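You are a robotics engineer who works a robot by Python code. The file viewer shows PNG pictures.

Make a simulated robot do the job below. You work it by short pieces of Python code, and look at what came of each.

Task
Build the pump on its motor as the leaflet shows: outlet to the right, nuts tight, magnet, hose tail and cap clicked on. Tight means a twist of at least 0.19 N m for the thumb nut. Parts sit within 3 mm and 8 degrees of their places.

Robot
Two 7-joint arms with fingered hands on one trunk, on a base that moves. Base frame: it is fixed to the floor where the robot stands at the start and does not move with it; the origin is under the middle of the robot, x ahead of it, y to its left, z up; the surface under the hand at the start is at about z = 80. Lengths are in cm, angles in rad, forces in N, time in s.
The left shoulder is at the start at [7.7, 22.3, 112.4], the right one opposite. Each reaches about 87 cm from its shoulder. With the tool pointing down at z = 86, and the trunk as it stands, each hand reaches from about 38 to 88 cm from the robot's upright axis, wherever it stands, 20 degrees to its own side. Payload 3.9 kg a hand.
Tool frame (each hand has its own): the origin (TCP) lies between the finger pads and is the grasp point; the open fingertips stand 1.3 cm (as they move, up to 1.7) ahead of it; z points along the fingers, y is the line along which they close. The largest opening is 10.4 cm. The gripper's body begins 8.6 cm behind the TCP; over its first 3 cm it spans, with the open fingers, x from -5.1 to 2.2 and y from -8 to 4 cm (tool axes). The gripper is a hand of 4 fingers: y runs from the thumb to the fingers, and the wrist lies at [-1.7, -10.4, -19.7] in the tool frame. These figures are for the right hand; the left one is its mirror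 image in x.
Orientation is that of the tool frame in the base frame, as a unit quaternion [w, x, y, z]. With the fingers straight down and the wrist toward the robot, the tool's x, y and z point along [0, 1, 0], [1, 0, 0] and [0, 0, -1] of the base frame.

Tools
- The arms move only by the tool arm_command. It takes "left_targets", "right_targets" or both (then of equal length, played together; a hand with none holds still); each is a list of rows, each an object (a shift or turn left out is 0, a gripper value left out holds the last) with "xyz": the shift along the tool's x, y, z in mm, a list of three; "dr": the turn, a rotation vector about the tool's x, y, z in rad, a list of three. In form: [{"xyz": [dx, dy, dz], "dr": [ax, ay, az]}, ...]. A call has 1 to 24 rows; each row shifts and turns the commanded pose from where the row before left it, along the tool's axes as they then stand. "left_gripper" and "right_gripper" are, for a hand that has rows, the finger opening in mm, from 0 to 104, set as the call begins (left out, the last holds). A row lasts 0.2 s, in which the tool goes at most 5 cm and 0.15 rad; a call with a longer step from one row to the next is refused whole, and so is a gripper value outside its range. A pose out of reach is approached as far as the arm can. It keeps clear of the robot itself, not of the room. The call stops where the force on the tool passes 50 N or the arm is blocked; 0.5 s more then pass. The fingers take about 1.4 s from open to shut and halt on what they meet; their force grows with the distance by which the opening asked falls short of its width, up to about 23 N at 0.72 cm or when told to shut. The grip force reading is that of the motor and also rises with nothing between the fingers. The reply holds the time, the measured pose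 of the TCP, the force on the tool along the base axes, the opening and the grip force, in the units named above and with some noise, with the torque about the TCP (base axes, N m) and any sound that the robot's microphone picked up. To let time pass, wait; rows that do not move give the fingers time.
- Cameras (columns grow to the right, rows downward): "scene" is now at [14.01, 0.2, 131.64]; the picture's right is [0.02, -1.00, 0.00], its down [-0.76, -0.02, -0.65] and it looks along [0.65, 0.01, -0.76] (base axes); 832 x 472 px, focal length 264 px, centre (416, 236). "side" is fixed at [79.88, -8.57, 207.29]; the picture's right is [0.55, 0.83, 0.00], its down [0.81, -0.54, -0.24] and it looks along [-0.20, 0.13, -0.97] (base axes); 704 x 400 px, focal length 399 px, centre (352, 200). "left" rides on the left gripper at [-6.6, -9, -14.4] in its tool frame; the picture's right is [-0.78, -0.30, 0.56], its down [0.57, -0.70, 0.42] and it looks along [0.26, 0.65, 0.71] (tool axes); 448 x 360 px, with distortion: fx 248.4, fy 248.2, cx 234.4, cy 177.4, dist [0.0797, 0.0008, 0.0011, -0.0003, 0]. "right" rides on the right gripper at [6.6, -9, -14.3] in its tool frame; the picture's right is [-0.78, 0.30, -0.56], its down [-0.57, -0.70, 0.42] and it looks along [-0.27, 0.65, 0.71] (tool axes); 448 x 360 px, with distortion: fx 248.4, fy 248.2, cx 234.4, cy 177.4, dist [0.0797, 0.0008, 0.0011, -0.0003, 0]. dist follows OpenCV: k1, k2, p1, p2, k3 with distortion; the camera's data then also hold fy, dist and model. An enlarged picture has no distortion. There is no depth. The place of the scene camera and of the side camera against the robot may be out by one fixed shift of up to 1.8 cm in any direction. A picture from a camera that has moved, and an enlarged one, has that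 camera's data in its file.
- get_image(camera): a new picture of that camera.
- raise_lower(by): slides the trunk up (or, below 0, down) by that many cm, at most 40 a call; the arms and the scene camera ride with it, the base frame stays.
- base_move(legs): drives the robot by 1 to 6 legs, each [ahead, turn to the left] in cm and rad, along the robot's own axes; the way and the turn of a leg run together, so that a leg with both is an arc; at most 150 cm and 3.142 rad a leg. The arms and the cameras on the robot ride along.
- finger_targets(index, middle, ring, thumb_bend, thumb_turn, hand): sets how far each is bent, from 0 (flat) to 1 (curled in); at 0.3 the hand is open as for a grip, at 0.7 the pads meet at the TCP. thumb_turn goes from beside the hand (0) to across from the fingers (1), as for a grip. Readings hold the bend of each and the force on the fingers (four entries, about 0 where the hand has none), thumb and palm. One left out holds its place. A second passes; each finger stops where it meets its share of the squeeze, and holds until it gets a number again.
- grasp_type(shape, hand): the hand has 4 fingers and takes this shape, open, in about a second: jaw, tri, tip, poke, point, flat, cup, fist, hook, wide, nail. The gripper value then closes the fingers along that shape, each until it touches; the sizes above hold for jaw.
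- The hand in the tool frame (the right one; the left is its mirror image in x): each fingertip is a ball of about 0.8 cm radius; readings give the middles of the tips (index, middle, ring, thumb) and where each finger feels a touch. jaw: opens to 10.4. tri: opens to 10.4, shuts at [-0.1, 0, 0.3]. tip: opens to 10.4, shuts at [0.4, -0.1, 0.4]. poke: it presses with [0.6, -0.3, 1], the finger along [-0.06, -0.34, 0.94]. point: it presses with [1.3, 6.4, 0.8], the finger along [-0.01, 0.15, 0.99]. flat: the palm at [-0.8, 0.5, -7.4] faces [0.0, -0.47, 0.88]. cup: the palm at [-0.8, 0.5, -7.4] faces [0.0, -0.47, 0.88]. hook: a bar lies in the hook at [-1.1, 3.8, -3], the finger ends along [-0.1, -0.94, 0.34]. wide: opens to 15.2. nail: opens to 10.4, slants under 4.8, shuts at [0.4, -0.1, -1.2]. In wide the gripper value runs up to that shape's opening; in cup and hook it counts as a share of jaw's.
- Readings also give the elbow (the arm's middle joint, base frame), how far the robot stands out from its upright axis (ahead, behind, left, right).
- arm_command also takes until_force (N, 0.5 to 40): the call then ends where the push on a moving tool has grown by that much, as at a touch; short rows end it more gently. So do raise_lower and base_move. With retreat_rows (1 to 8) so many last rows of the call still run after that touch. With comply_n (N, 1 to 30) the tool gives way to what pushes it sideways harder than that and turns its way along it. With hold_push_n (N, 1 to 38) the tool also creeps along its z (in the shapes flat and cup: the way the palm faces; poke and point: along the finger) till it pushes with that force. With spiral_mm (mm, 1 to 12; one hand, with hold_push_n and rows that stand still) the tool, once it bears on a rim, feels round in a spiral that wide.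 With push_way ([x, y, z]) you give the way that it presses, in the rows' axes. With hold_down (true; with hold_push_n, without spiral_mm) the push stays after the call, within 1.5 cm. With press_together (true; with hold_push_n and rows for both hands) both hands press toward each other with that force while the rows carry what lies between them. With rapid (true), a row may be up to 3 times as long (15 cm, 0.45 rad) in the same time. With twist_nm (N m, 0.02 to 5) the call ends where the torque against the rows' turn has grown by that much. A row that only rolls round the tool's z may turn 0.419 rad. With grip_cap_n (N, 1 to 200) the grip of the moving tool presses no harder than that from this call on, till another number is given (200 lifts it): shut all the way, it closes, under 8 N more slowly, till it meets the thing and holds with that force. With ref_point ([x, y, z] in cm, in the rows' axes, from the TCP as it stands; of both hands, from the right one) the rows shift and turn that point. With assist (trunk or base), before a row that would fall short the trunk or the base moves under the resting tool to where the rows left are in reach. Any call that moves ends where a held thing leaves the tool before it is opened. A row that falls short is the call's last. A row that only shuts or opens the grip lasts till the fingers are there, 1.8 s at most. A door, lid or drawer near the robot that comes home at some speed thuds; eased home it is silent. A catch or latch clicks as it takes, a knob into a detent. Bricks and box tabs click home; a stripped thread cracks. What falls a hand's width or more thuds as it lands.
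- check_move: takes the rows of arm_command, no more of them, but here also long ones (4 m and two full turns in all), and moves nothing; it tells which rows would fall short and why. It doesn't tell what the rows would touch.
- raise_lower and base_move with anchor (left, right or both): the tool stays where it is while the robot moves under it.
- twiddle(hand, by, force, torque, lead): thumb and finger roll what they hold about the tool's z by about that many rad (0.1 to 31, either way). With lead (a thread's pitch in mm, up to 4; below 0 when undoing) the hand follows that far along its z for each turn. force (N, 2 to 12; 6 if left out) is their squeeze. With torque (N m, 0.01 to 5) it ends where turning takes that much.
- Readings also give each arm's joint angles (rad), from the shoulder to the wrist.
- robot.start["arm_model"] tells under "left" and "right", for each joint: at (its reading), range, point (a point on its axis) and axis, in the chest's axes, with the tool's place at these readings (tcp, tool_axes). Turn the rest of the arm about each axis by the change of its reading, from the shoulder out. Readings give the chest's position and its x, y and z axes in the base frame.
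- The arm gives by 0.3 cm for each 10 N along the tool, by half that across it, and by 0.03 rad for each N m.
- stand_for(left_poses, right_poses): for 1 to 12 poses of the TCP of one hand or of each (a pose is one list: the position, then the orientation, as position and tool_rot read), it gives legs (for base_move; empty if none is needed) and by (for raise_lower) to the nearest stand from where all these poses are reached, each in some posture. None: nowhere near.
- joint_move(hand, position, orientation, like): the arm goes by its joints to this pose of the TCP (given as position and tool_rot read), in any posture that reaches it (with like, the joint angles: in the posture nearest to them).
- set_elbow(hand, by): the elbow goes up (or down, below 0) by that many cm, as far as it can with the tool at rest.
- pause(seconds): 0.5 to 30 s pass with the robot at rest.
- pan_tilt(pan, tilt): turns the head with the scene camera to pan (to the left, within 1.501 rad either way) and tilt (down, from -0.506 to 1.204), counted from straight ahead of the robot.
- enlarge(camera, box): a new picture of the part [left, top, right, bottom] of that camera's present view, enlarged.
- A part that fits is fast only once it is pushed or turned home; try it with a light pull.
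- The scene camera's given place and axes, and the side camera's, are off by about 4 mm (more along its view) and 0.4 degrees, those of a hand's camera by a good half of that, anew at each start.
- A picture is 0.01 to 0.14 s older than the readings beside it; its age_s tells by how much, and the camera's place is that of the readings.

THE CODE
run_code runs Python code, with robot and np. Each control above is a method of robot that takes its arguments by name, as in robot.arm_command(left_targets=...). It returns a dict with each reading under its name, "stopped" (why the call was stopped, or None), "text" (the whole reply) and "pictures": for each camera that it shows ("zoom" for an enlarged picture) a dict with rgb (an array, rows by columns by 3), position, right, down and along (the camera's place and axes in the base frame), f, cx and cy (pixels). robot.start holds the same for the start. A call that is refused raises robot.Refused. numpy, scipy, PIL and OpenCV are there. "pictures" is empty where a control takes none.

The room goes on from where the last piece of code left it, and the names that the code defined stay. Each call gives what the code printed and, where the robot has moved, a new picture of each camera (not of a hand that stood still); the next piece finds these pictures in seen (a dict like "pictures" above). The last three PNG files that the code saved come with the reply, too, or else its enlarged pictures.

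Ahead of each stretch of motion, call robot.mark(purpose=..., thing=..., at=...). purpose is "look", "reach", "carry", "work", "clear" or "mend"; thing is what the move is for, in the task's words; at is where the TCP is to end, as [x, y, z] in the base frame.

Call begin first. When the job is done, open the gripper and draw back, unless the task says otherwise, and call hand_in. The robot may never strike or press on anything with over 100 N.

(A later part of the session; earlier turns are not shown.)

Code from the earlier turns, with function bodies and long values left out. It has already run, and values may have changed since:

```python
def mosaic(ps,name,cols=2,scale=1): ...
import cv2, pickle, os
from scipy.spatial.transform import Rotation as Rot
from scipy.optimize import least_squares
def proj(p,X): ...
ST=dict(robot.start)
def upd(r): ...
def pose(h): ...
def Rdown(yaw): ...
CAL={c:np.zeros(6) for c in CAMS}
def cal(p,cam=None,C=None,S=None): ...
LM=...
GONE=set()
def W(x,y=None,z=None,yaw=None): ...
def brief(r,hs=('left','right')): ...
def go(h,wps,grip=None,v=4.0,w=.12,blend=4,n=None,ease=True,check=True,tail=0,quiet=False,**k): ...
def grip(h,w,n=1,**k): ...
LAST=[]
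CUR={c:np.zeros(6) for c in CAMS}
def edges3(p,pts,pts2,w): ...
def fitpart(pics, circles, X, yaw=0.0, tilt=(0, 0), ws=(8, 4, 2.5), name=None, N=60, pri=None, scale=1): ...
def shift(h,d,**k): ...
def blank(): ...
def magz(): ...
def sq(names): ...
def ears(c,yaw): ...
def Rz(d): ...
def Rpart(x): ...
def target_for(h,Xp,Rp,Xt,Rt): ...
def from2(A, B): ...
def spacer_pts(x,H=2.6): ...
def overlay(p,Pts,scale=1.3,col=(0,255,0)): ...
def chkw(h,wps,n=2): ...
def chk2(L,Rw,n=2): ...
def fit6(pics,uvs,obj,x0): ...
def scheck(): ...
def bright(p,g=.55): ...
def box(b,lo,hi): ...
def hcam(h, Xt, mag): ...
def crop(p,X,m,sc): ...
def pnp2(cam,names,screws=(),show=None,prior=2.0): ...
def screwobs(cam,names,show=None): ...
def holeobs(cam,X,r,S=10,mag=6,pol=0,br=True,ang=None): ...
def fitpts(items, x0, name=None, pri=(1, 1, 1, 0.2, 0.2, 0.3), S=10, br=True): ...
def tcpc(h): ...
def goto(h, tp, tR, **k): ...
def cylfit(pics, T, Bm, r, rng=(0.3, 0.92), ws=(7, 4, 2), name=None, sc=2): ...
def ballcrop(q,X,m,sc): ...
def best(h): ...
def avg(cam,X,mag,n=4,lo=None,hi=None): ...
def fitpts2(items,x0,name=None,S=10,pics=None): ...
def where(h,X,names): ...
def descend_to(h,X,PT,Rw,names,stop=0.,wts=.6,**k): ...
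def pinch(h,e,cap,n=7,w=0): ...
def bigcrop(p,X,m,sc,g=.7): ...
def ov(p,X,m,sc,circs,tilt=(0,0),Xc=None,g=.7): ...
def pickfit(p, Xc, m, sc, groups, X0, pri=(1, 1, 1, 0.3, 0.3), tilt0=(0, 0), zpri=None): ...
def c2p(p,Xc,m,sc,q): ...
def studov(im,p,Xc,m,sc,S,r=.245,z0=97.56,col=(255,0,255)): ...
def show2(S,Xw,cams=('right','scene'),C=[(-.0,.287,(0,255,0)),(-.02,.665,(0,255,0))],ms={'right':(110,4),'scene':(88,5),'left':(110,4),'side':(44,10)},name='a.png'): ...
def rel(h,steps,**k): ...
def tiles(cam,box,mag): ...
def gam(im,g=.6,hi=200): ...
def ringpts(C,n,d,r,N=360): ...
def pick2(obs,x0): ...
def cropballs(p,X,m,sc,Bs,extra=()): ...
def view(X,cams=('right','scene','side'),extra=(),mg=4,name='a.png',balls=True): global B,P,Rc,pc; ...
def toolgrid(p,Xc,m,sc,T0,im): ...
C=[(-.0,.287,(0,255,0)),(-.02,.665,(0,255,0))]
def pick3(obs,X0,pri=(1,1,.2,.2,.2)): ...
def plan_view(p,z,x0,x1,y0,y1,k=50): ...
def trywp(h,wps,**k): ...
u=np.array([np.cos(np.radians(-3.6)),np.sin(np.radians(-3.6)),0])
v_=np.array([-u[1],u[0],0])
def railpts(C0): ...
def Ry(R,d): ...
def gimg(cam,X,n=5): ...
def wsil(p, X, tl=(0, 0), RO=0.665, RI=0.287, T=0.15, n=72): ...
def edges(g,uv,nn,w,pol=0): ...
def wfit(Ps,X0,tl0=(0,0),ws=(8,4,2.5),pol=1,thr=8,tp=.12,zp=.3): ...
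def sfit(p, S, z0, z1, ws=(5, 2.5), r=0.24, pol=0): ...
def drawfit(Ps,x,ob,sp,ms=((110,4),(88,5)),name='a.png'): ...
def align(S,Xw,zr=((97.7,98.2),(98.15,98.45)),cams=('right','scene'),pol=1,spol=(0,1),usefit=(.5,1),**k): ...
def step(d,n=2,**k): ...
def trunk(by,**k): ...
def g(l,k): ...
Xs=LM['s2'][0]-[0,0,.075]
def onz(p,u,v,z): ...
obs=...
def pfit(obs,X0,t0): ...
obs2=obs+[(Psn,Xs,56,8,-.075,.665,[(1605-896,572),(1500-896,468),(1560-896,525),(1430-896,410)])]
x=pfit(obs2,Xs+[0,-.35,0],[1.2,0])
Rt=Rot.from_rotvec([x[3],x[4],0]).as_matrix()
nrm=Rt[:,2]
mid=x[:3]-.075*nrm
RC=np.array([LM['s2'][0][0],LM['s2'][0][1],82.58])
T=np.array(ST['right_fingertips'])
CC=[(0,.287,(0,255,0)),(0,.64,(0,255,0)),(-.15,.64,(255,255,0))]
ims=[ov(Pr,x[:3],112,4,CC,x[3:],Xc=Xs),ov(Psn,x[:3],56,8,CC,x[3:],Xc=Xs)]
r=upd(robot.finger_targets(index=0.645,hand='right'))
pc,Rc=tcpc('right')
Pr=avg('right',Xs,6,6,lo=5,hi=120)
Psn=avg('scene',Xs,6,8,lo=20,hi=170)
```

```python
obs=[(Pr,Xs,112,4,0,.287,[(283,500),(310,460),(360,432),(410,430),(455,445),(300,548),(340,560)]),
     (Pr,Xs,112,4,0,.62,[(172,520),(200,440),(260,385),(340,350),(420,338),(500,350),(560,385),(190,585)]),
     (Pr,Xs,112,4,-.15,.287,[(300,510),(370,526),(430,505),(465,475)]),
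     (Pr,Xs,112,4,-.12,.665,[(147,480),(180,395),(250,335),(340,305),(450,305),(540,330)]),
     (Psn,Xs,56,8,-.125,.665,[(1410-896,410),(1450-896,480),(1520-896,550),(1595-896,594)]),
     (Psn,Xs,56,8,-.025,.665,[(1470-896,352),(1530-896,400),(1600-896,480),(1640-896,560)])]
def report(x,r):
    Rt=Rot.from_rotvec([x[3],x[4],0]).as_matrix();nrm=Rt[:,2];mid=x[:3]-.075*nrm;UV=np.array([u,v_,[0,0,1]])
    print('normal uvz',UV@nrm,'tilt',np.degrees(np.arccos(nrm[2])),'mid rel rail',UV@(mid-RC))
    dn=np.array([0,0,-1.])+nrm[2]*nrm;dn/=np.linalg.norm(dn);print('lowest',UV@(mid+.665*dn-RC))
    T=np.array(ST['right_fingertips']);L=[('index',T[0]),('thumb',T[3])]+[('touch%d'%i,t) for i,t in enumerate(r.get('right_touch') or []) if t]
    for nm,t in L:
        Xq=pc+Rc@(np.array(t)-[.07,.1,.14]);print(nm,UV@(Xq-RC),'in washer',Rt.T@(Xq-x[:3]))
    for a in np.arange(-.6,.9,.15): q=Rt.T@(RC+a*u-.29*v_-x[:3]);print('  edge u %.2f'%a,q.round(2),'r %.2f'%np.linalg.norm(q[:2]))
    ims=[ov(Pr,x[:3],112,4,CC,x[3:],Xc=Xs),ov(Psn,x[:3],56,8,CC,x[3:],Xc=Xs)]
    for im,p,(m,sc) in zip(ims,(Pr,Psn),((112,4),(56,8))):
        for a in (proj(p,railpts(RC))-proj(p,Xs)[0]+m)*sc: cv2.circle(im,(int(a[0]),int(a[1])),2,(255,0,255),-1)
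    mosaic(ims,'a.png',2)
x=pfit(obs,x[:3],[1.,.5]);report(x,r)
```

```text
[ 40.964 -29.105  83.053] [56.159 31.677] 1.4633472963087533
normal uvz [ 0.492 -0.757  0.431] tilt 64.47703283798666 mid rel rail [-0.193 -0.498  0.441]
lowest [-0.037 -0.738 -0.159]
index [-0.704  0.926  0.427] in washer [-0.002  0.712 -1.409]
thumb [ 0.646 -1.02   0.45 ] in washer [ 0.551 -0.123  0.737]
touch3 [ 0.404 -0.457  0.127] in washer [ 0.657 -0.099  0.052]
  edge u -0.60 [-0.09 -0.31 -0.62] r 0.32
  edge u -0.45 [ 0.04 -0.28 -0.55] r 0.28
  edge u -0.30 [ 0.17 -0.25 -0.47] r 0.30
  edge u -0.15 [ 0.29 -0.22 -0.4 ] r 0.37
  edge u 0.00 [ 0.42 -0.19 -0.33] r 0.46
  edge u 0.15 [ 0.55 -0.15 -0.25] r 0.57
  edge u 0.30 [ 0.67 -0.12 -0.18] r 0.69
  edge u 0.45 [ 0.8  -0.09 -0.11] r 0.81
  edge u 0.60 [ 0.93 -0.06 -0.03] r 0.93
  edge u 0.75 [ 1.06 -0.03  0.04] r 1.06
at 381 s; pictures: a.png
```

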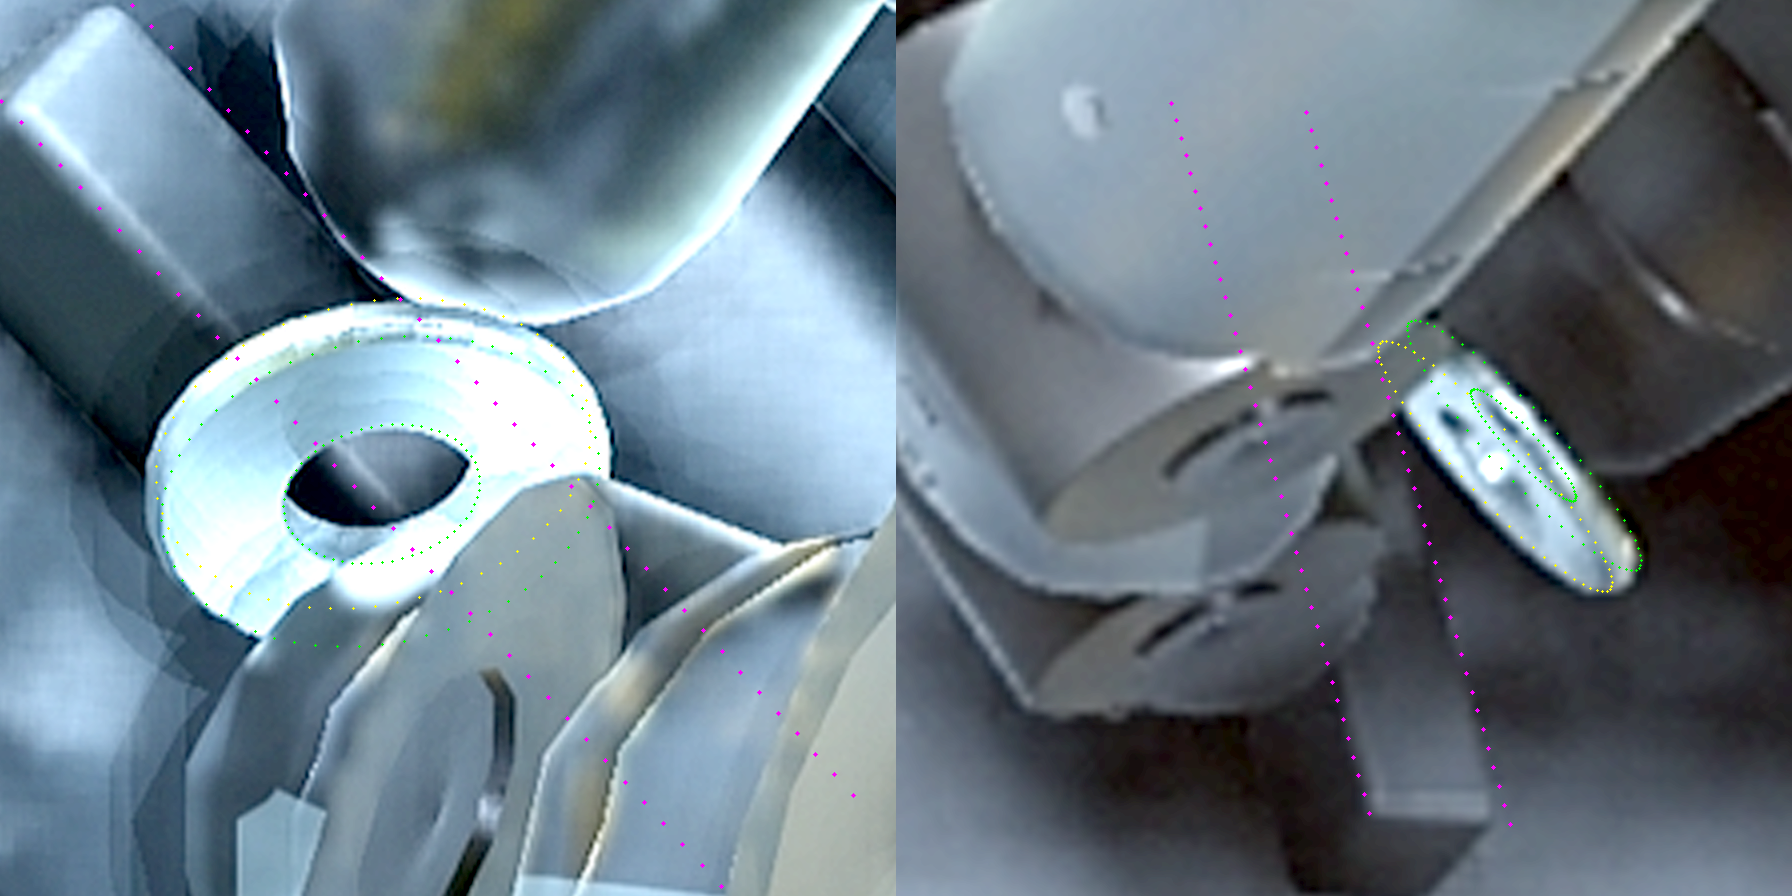

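```python
r=trunk(.45,until_force=6)
pnp2('right',['n1','n2','n3','n4','s4']);pc,Rc=tcpc('right');print(Rc.T@(Xs-pc))
Pr=avg('right',Xs,6,6,lo=5,hi=120);Psn=avg('scene',Xs,6,8,lo=20,hi=170)
mosaic([ov(Pr,LM['s2'][0],150,3,C,Xc=Xs),ov(Psn,LM['s2'][0],90,5,C,Xc=Xs)],'a.png',2)
```

```text
t 381.8 None moved [0.07 0.03 0.4 ] F [-0.5, -0.6, 0.1] w 1.19 [0.0, 0.0, 0.0, 0.1, 0.0, 0.0] None [-0.09, 0.12, 112.73]
pnp ['n1', 'n2', 'n3', 'n4', 's4'] d [ 0.016 -0.147 -0.016] [-2.8 -0.7  0.3] res sig 5.76
[ 0.316 -0.183  0.845]
at 382 s; pictures: scene, right, left, side, a.png
```

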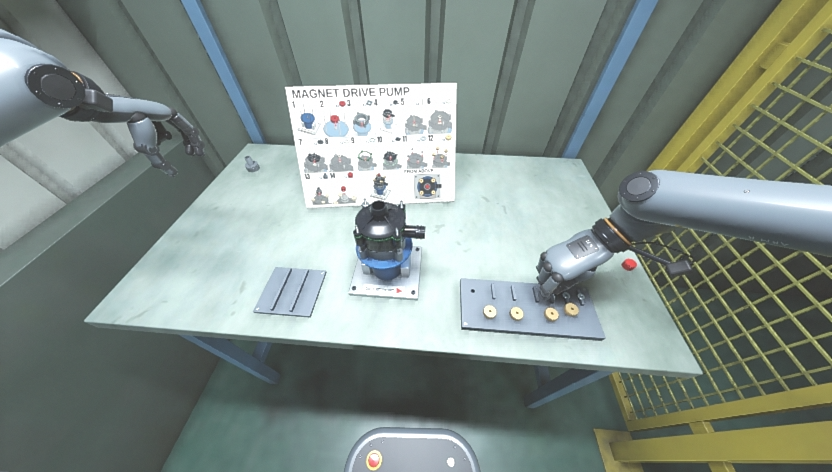

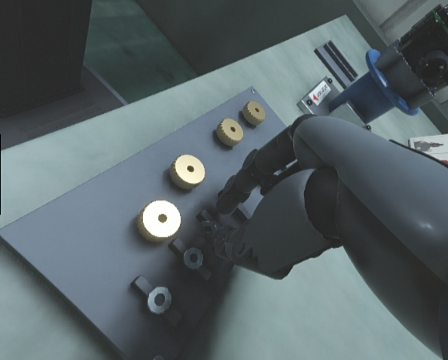

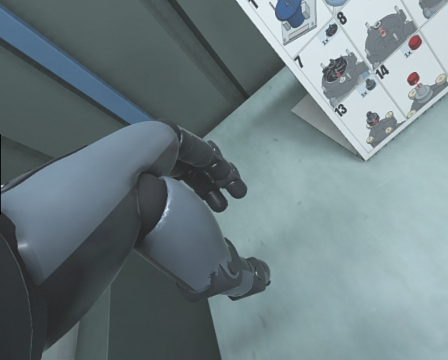

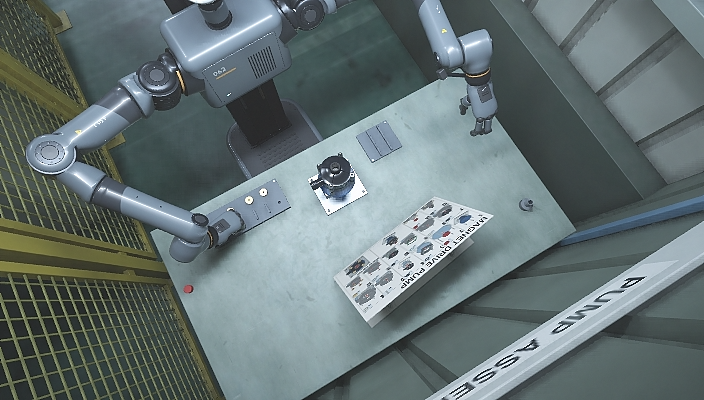

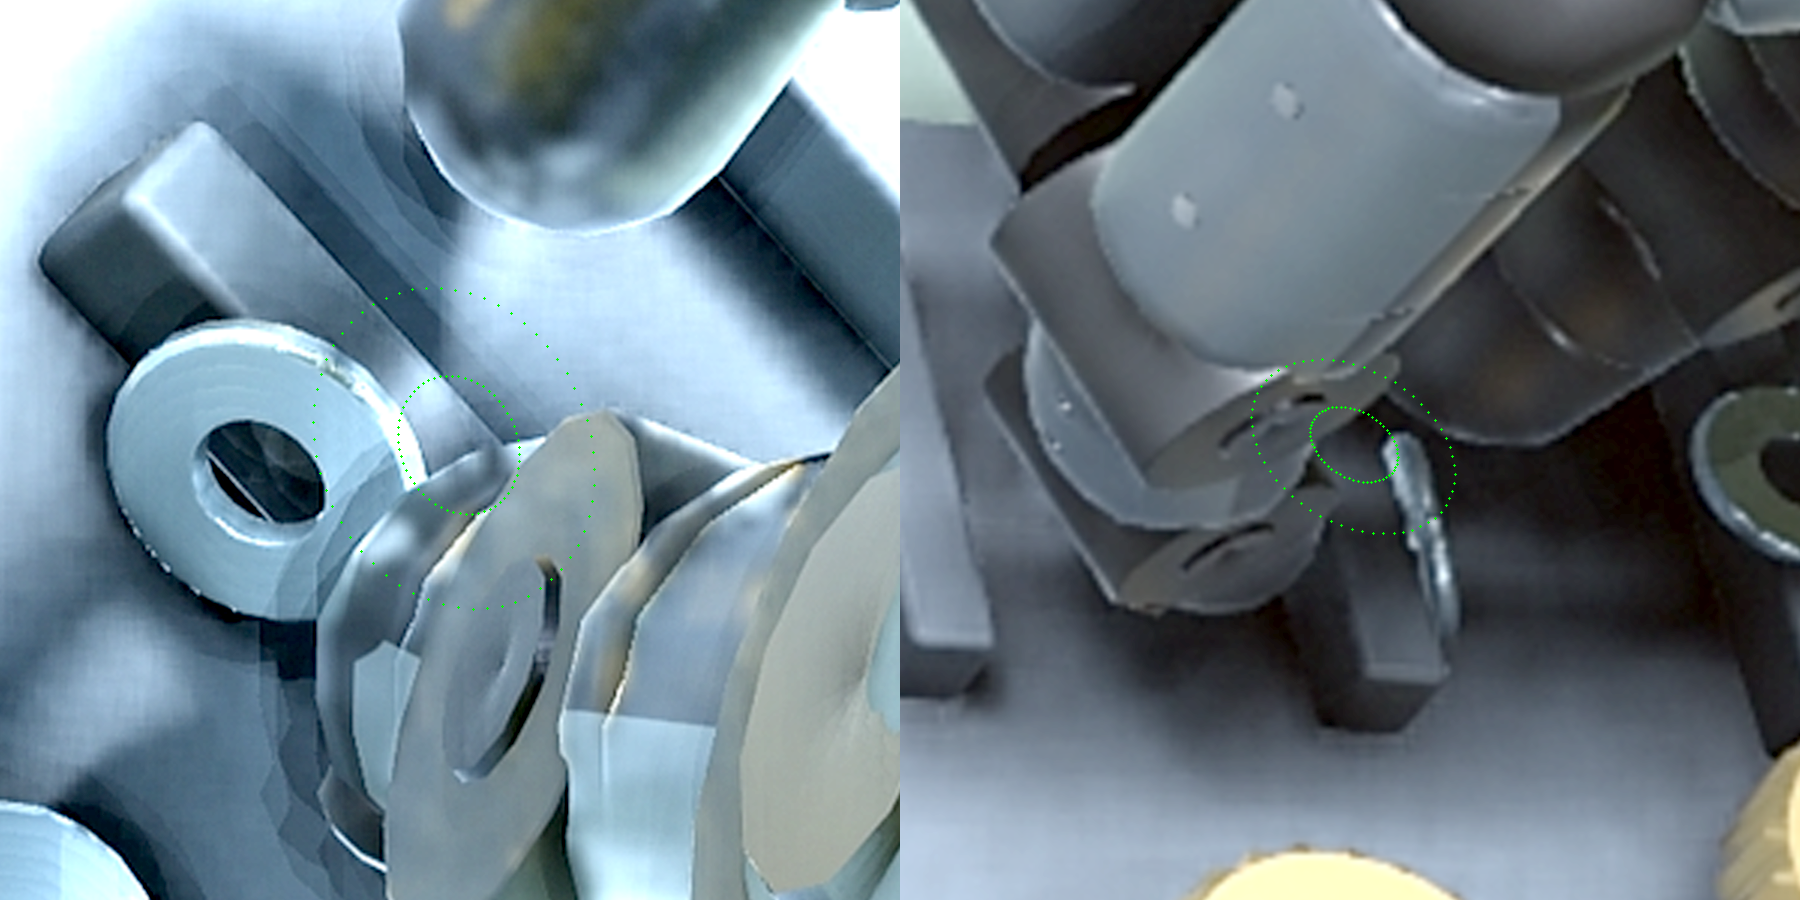

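```python
obs=[(Pr,Xs,150,3,0,.287,[(193,470),(205,432),(250,420),(300,445),(325,495),(305,538),(260,545),(215,520)]),
     (Pr,Xs,150,3,-.025,.665,[(108,450),(125,520),(180,590),(270,620)]),
     (Pr,Xs,150,3,-.125,.665,[(160,340),(230,320),(310,340),(385,400),(425,470)]),
     (Psn,Xs,90,5,-.075,.665,[(1397-900,432),(1452-900,630),(1425-900,520)])]
x=pfit(obs,Xs+[-.4,-.6,-.4],[1.05,0]);CC=[(0,.287,(0,255,0)),(0,.64,(0,255,0)),(-.15,.64,(255,255,0))];report(x,r)
print(ST['right_fingertips'],ST['right_bend'])
```

```text
[ 40.669 -29.105  82.338] [68.889 -4.947] 1.5030915153151423
normal uvz [-0.008 -0.934  0.357] tilt 69.06667946095597 mid rel rail [-0.45  -0.503 -0.269]
lowest [-0.452 -0.74  -0.89 ]
index [-0.802  1.421  0.609] in washer [-0.26   1.529 -1.555]
thumb [ 0.595 -0.874  0.785] in washer [1.106 0.778 0.64 ]
  edge u -0.60 [-0.13  0.34 -0.18] r 0.36
  edge u -0.45 [ 0.02  0.33 -0.18] r 0.33
  edge u -0.30 [ 0.17  0.32 -0.18] r 0.36
  edge u -0.15 [ 0.32  0.31 -0.18] r 0.44
  edge u 0.00 [ 0.47  0.3  -0.18] r 0.56
  edge u 0.15 [ 0.62  0.29 -0.18] r 0.68
  edge u 0.30 [ 0.77  0.28 -0.18] r 0.82
  edge u 0.45 [ 0.92  0.26 -0.18] r 0.96
  edge u 0.60 [ 1.07  0.25 -0.19] r 1.10
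  edge u 0.75 [ 1.22  0.24 -0.19] r 1.24
[[0.77, 1.5, 0.44], [-1.16, -0.33, -5.43], [-3.04, -0.63, -6.1], [0.05, -1.09, 0.28]] [0.65, 0.99, 1.0, 0.67, 1.0]
at 382 s; pictures: a.png
```

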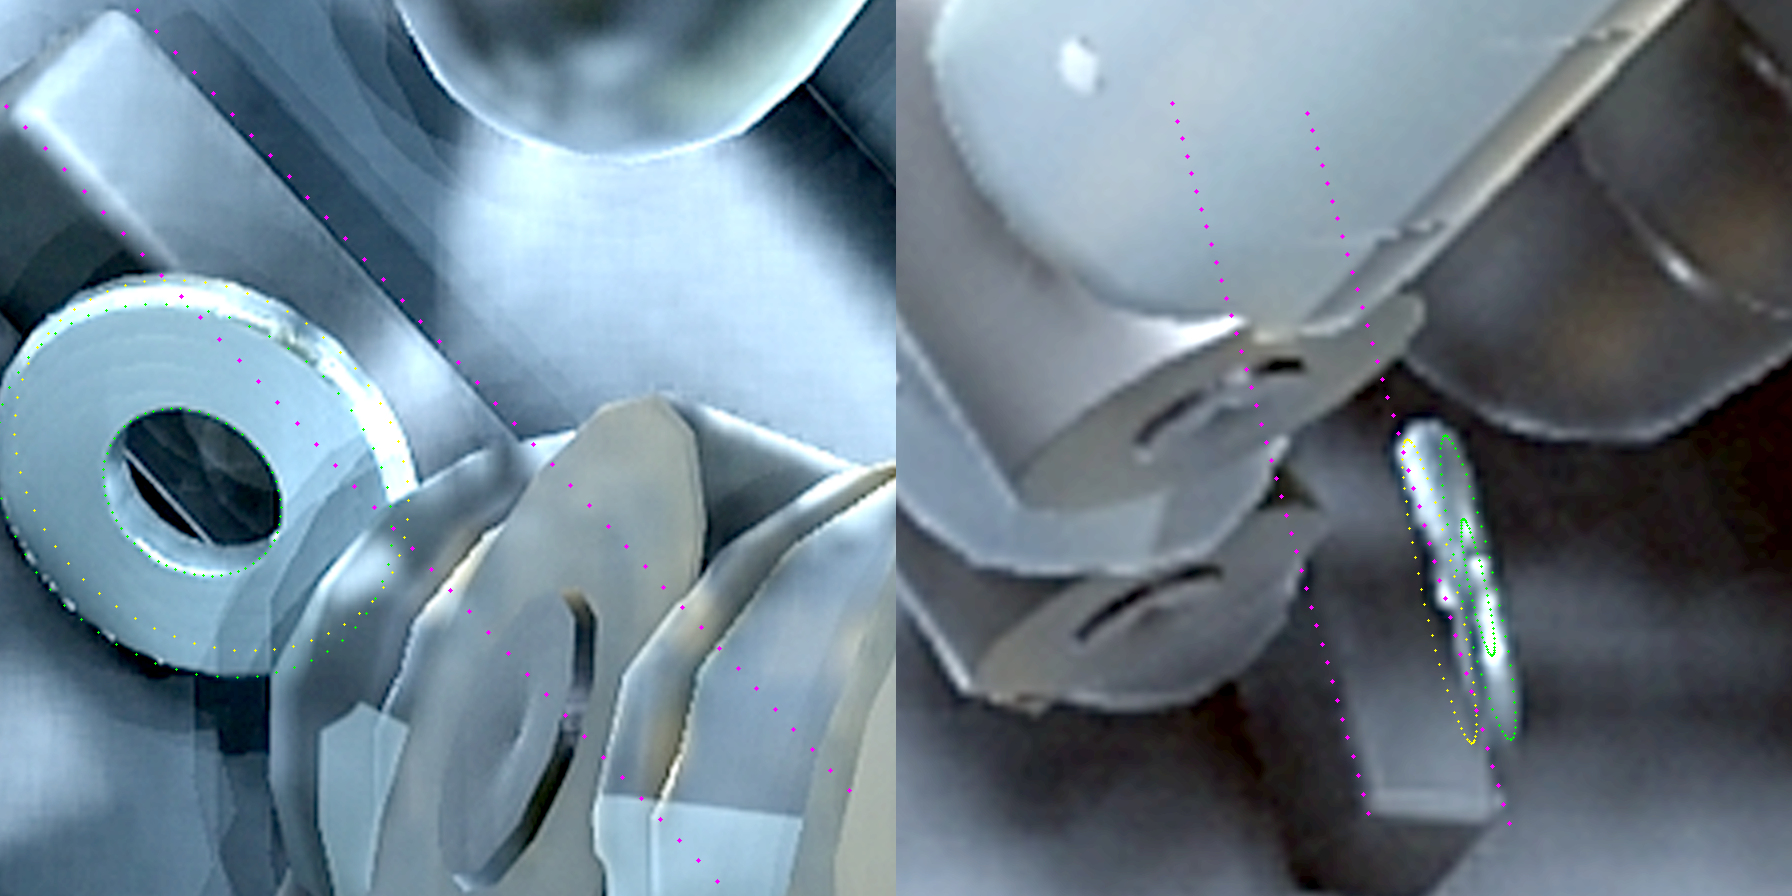

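```python
XL2=x.copy();RC2=RC.copy();GONE.add('s2')
PT=np.array([.32,-.2,.2]);RT=Rdown(102)@Rot.from_rotvec([-.05,0,0]).as_matrix()
Xs=LM['s3'][0]-[0,0,.075]
p,R=pose('right');bias=p-pc;print(bias)
pt=Xs-RT@PT+bias
robot.mark(purpose='reach',thing='steel washer',at=pt.round(1).tolist())
wps=[W(p+[0,0,1.1],R),W(pt+[0,0,1.75],RT),W(pt+[0,0,.4],RT)]
r=go('right',wps,grip=15,v=.9,blend=.5,tail=1)
a_,b_=where('right',Xs,['n1','n2','n3','n4','s3','s4']);print([(o['n'],(proj(cal(o['p'],'right',CAL['right']+CUR['right']),LM[o['n']][0])[0]-o['uv']).round(1)) for o in LAST])
view(Xs,cams=('right','scene'))
```

```text
[0.258 0.062 0.032]
t 383.8 stopped None ["right joints allow a turn about the tool's z of: [0.873, -2.269]"] chest [-0.1, 0.11, 112.73]
right [ 41.44 -31.27  83.46] yaw 101.83 z-ax [-0.012  0.055] F [0.0, 0.4, 0.6] M [0.01, -0.02, -0.01] w 1.43 gf 0.0 [0.0, 0.1, 0.1, 0.0, 0.0, 0.0]
   tips [[0.84, 1.41, 0.38], [-1.17, -0.31, -4.58], [-2.96, -0.73, -5.37], [0.05, -1.64, 0.27]] bend [0.65, 0.93, 0.95, 0.65, 1.0] q [1.36, 1.71, -1.7, 1.96, 2.48, -1.06, -1.68] []
pnp ['n1', 'n2', 'n3', 'n4', 's3', 's4'] d [-0.01  -0.192  0.062] [-3.2 -0.9  0. ] res sig 4.06
in tool: cam [ 0.293 -0.233  0.675] read [ 0.524 -0.223  0.79 ]
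[('n1', array([0.2, 1.2])), ('n2', array([-0.5, -0.5])), ('n3', array([-0.2, -0.2])), ('n4', array([ 0.1, -0. ])), ('s3', array([0.5, 0.4])), ('s4', array([-0.2, -0.2]))]
at 384 s; pictures: scene, right, side, a.png
```

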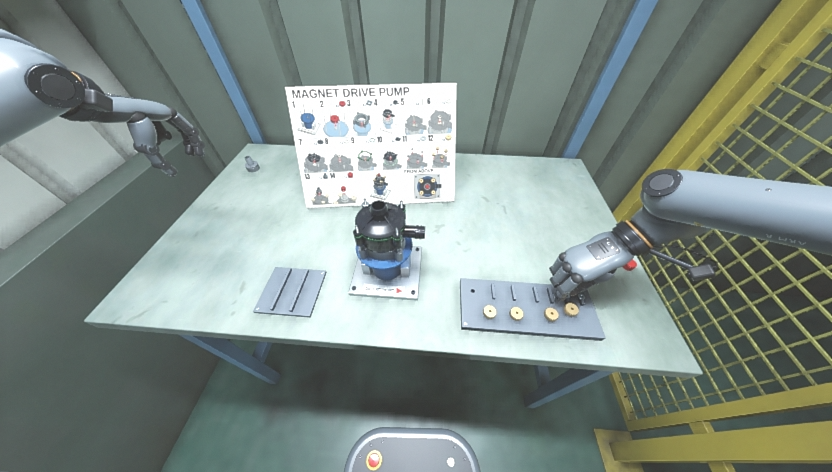

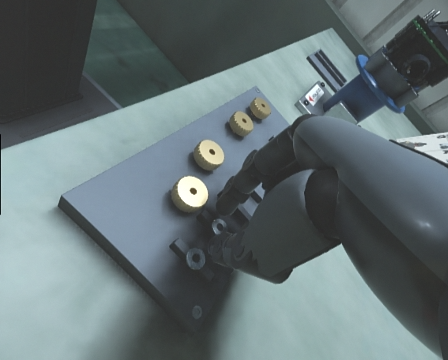

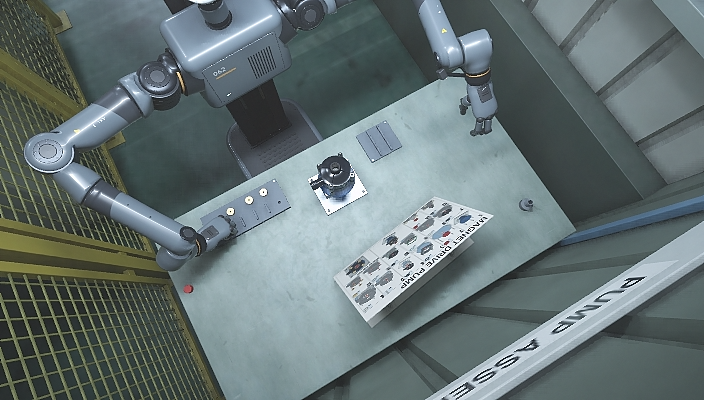

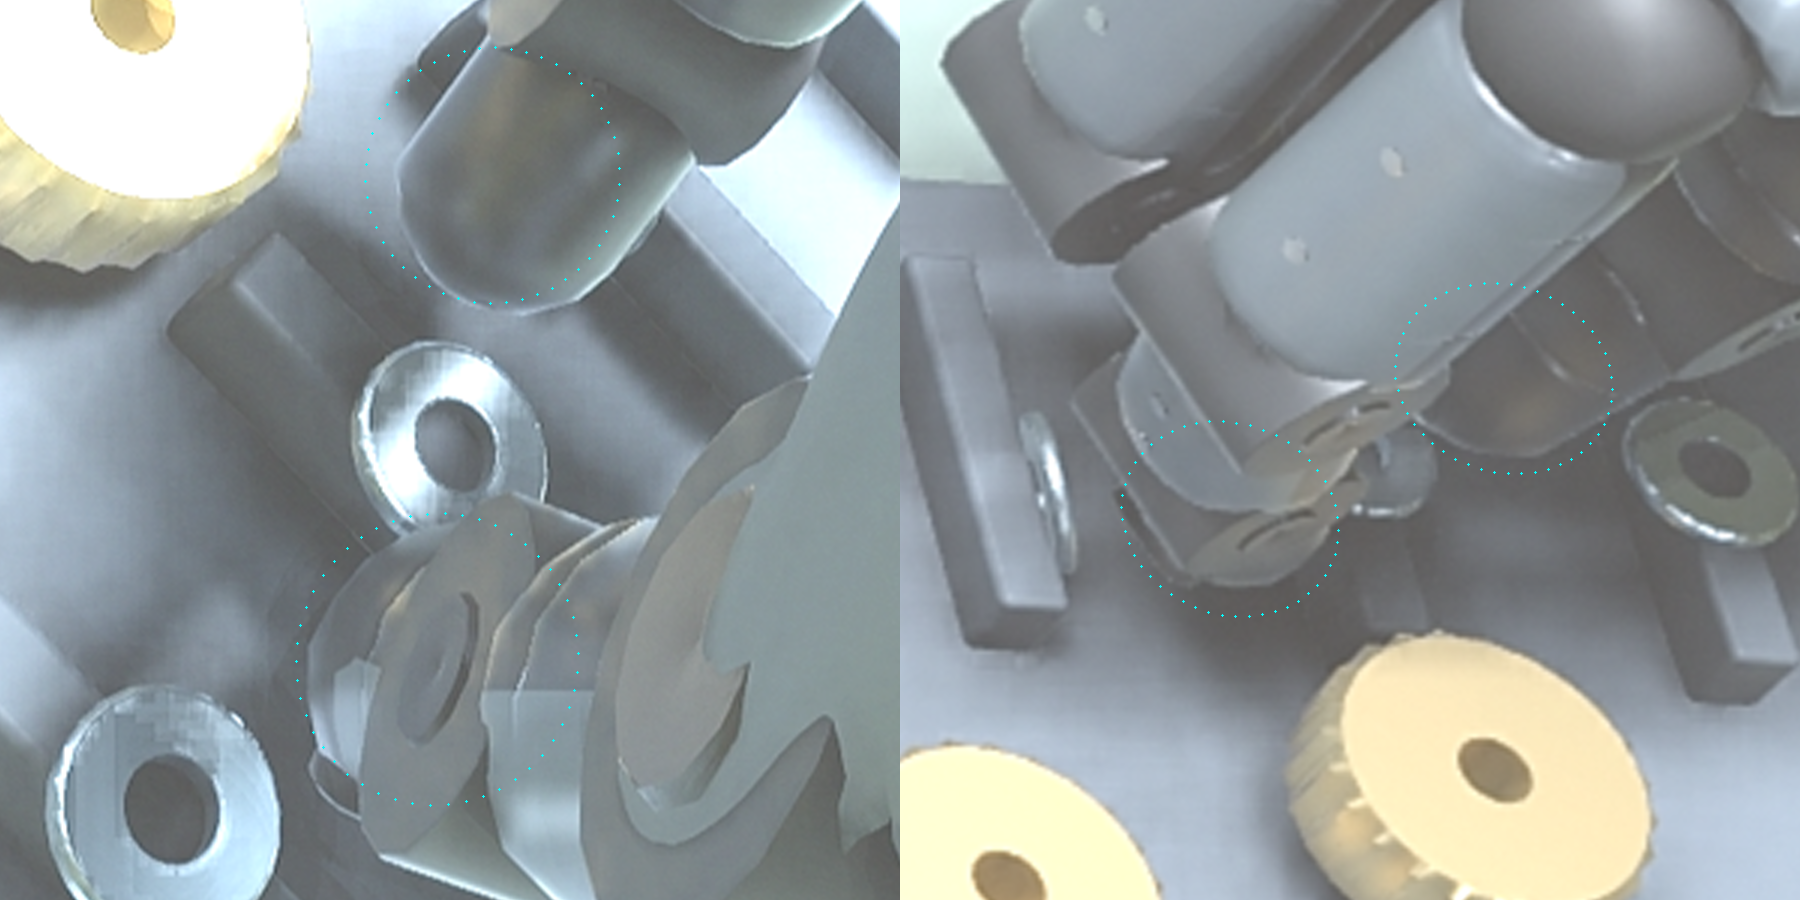

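```python
p,R=pose('right');step(R@(a_-PT),n=3)
a_,b_=where('right',Xs,['n1','n2','n3','n4','s3','s4'])
view(Xs,cams=('right','scene'))
```

```text
t 384.8 None moved [-0.08 -0.15 -0.38] F [0.8, -0.1, 5.1] w 1.47 [0.0, 0.0, 0.0, 0.1, 4.6, 0.0] [None, None, None, [0.32, -1.86, 1.34]]
pnp ['n1', 'n2', 'n3', 'n4', 's3', 's4'] d [-0.118 -0.197 -0.083] [-3.2 -2.  -0.1] res sig 4.32
in tool: cam [ 0.315 -0.174  0.327] read [ 0.416 -0.069  0.416]
at 385 s; pictures: scene, right, side, a.png
```

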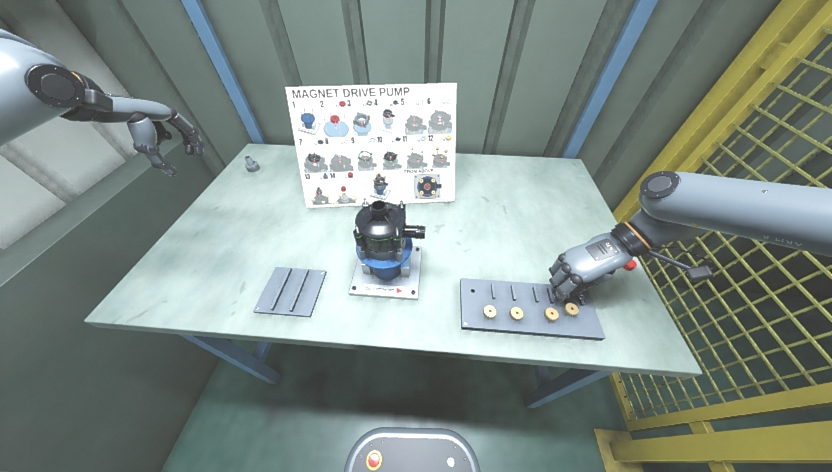

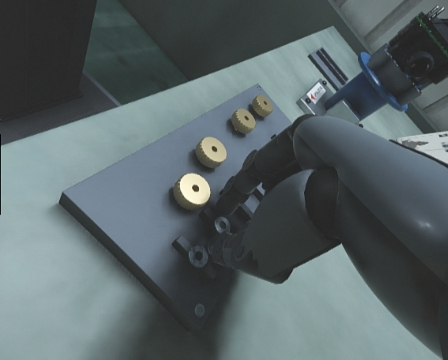

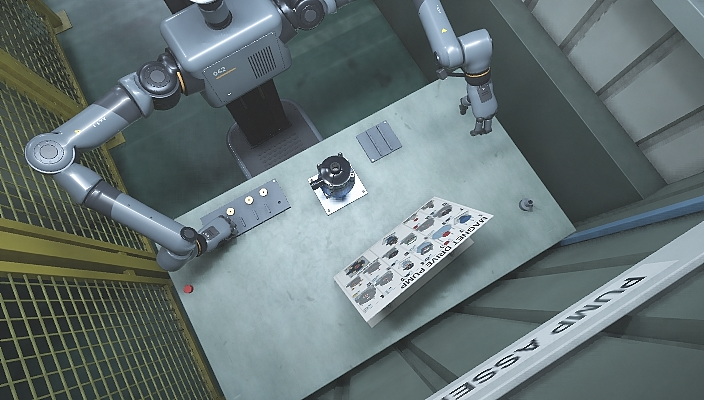

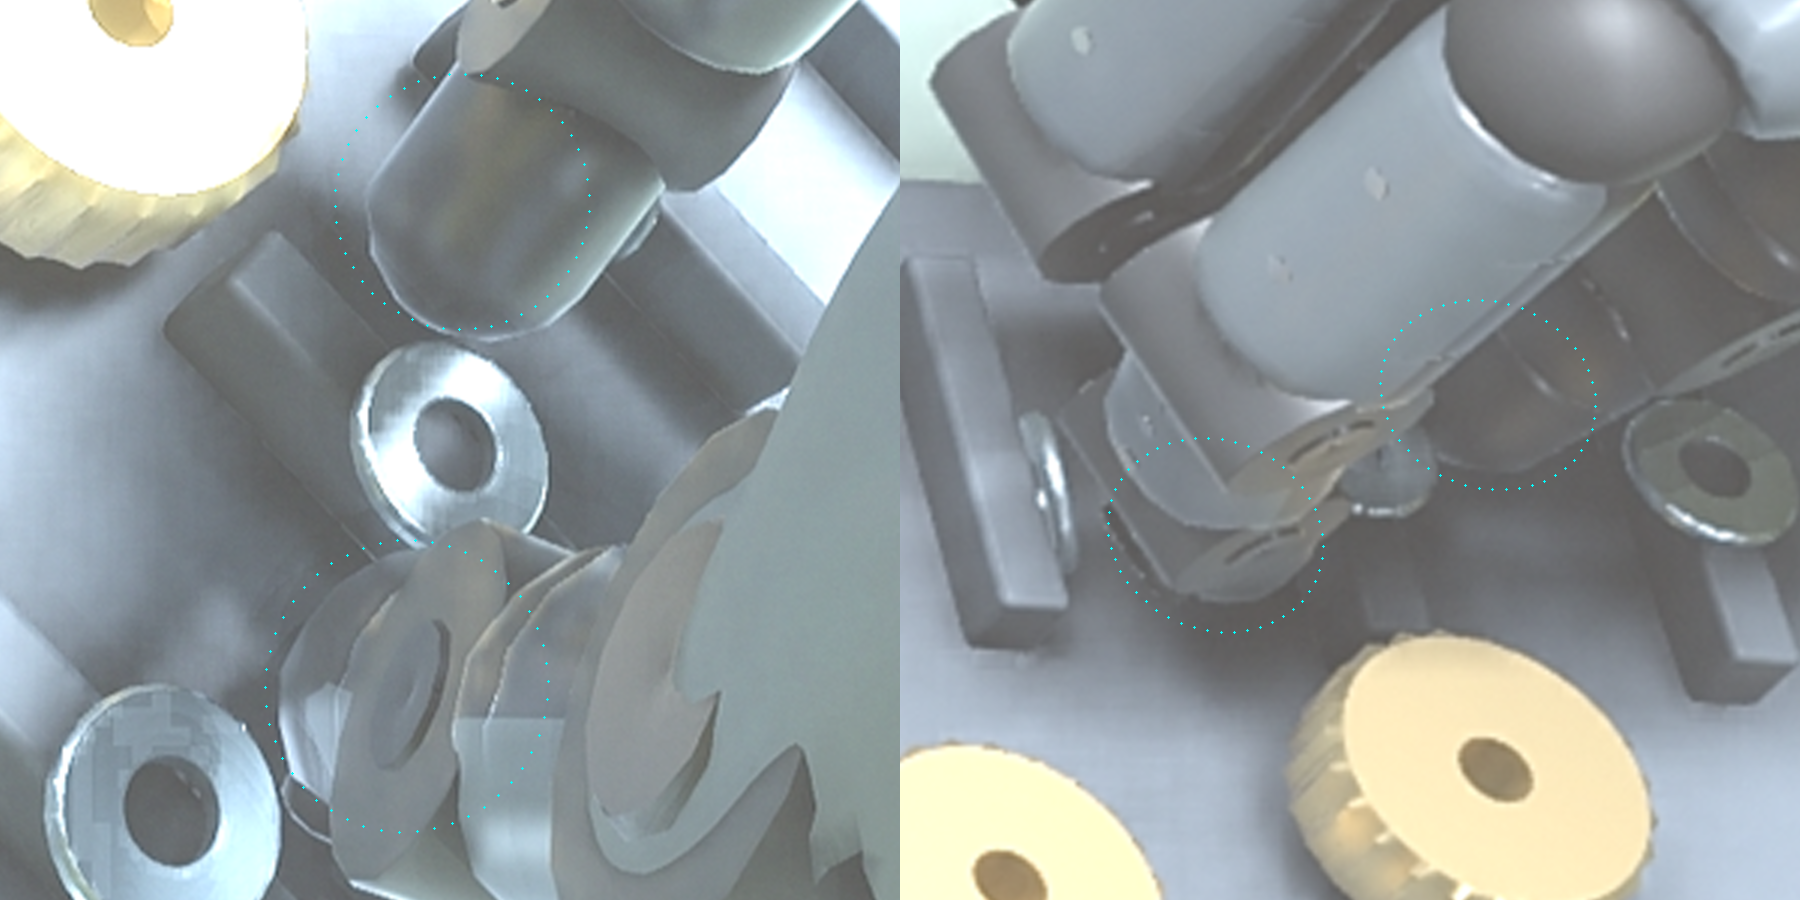

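```python
r=trunk(.13)
a_,b_=where('right',Xs,['n1','n2','n3','n4','s3','s4']);print(ST['right_fingertips']);blank()
```

```text
t 385.4 None moved [-0.01  0.   -0.03] F [0.0, 0.6, 1.0] w 1.79 [0.0, 0.1, 0.1, 0.1, 0.1, 0.1] None [-0.1, 0.1, 112.72]
pnp ['n1', 'n2', 'n3', 'n4', 's3', 's4'] d [-0.054 -0.243  0.099] [-3.4 -1.2 -0.4] res sig 3.88
in tool: cam [ 0.301 -0.171  0.298] read [ 0.406 -0.071  0.387]
[[0.84, 1.41, 0.38], [-1.17, -0.31, -4.58], [-2.96, -0.73, -5.37], [0.0, -1.72, 0.21]]
at 385 s; pictures: scene, right, side, z.png
```

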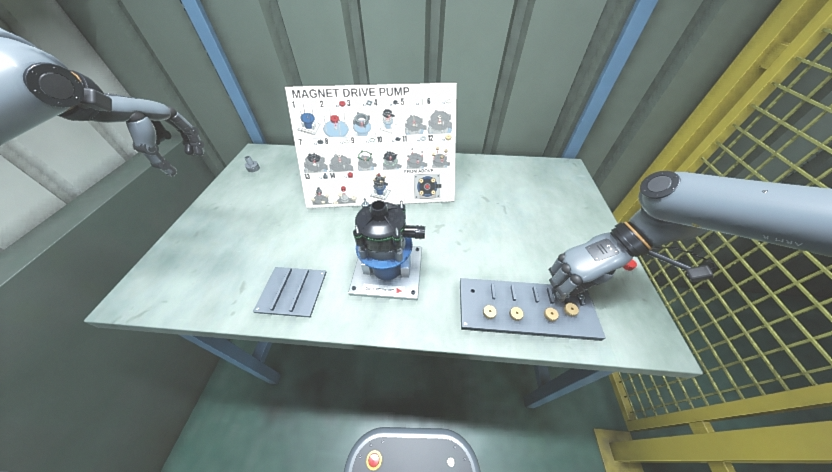

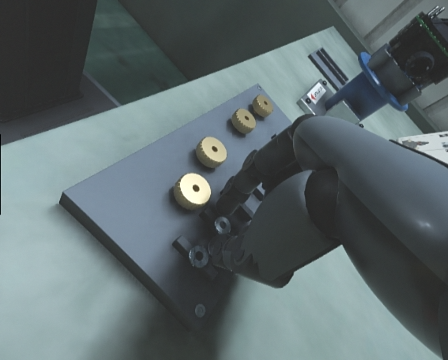

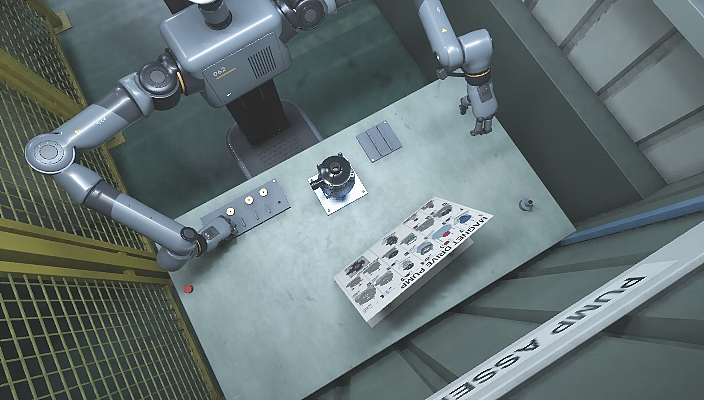

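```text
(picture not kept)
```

```python
r=grip('right',4,n=3,grip_cap_n=4.5)
pnp2('right',['n1','n2','n3','n4','s4']);pc,Rc=tcpc('right');print(Rc.T@(Xs-pc))
Pr=avg('right',Xs,6,6,lo=5,hi=120);Psn=avg('scene',Xs,6,8,lo=20,hi=170)
mosaic([ov(Pr,LM['s3'][0],112,4,C,Xc=Xs),ov(Psn,LM['s3'][0],56,8,C,Xc=Xs)],'a.png',2)
```

```text
t 386.9 stopped None ["right joints allow a turn about the tool's z of: [0.873, -2.269]"] chest [-0.11, 0.11, 112.72]
right [ 41.36 -31.41  83.08] yaw 101.83 z-ax [-0.009  0.053] F [0.5, 0.1, 0.2] M [0.01, -0.03, 0.0] w 0.78 gf 4.3 [4.3, 0.0, 0.1, 0.0, 4.2, 0.0]
   tips [[0.8, 1.01, 0.37], [-1.05, -0.39, -5.29], [-2.97, -0.54, -6.17], [-0.12, -1.27, 0.15]] bend [0.68, 0.98, 1.0, 0.66, 1.0] q [1.35, 1.7, -1.69, 1.96, 2.47, -1.06, -1.68] [('right_mean force', [-0.13, -0.05, 0.34]), ('right_touch', [[0.58, 0.5, 0.44], None, None, [0.08, -0.68, 0.27]])]
pnp ['n1', 'n2', 'n3', 'n4', 's4'] d [-0.053 -0.217  0.116] [-2.4 -1.1  0.1] res sig 4.67
[ 0.309 -0.182  0.312]
at 387 s; pictures: scene, right, side, a.png
```

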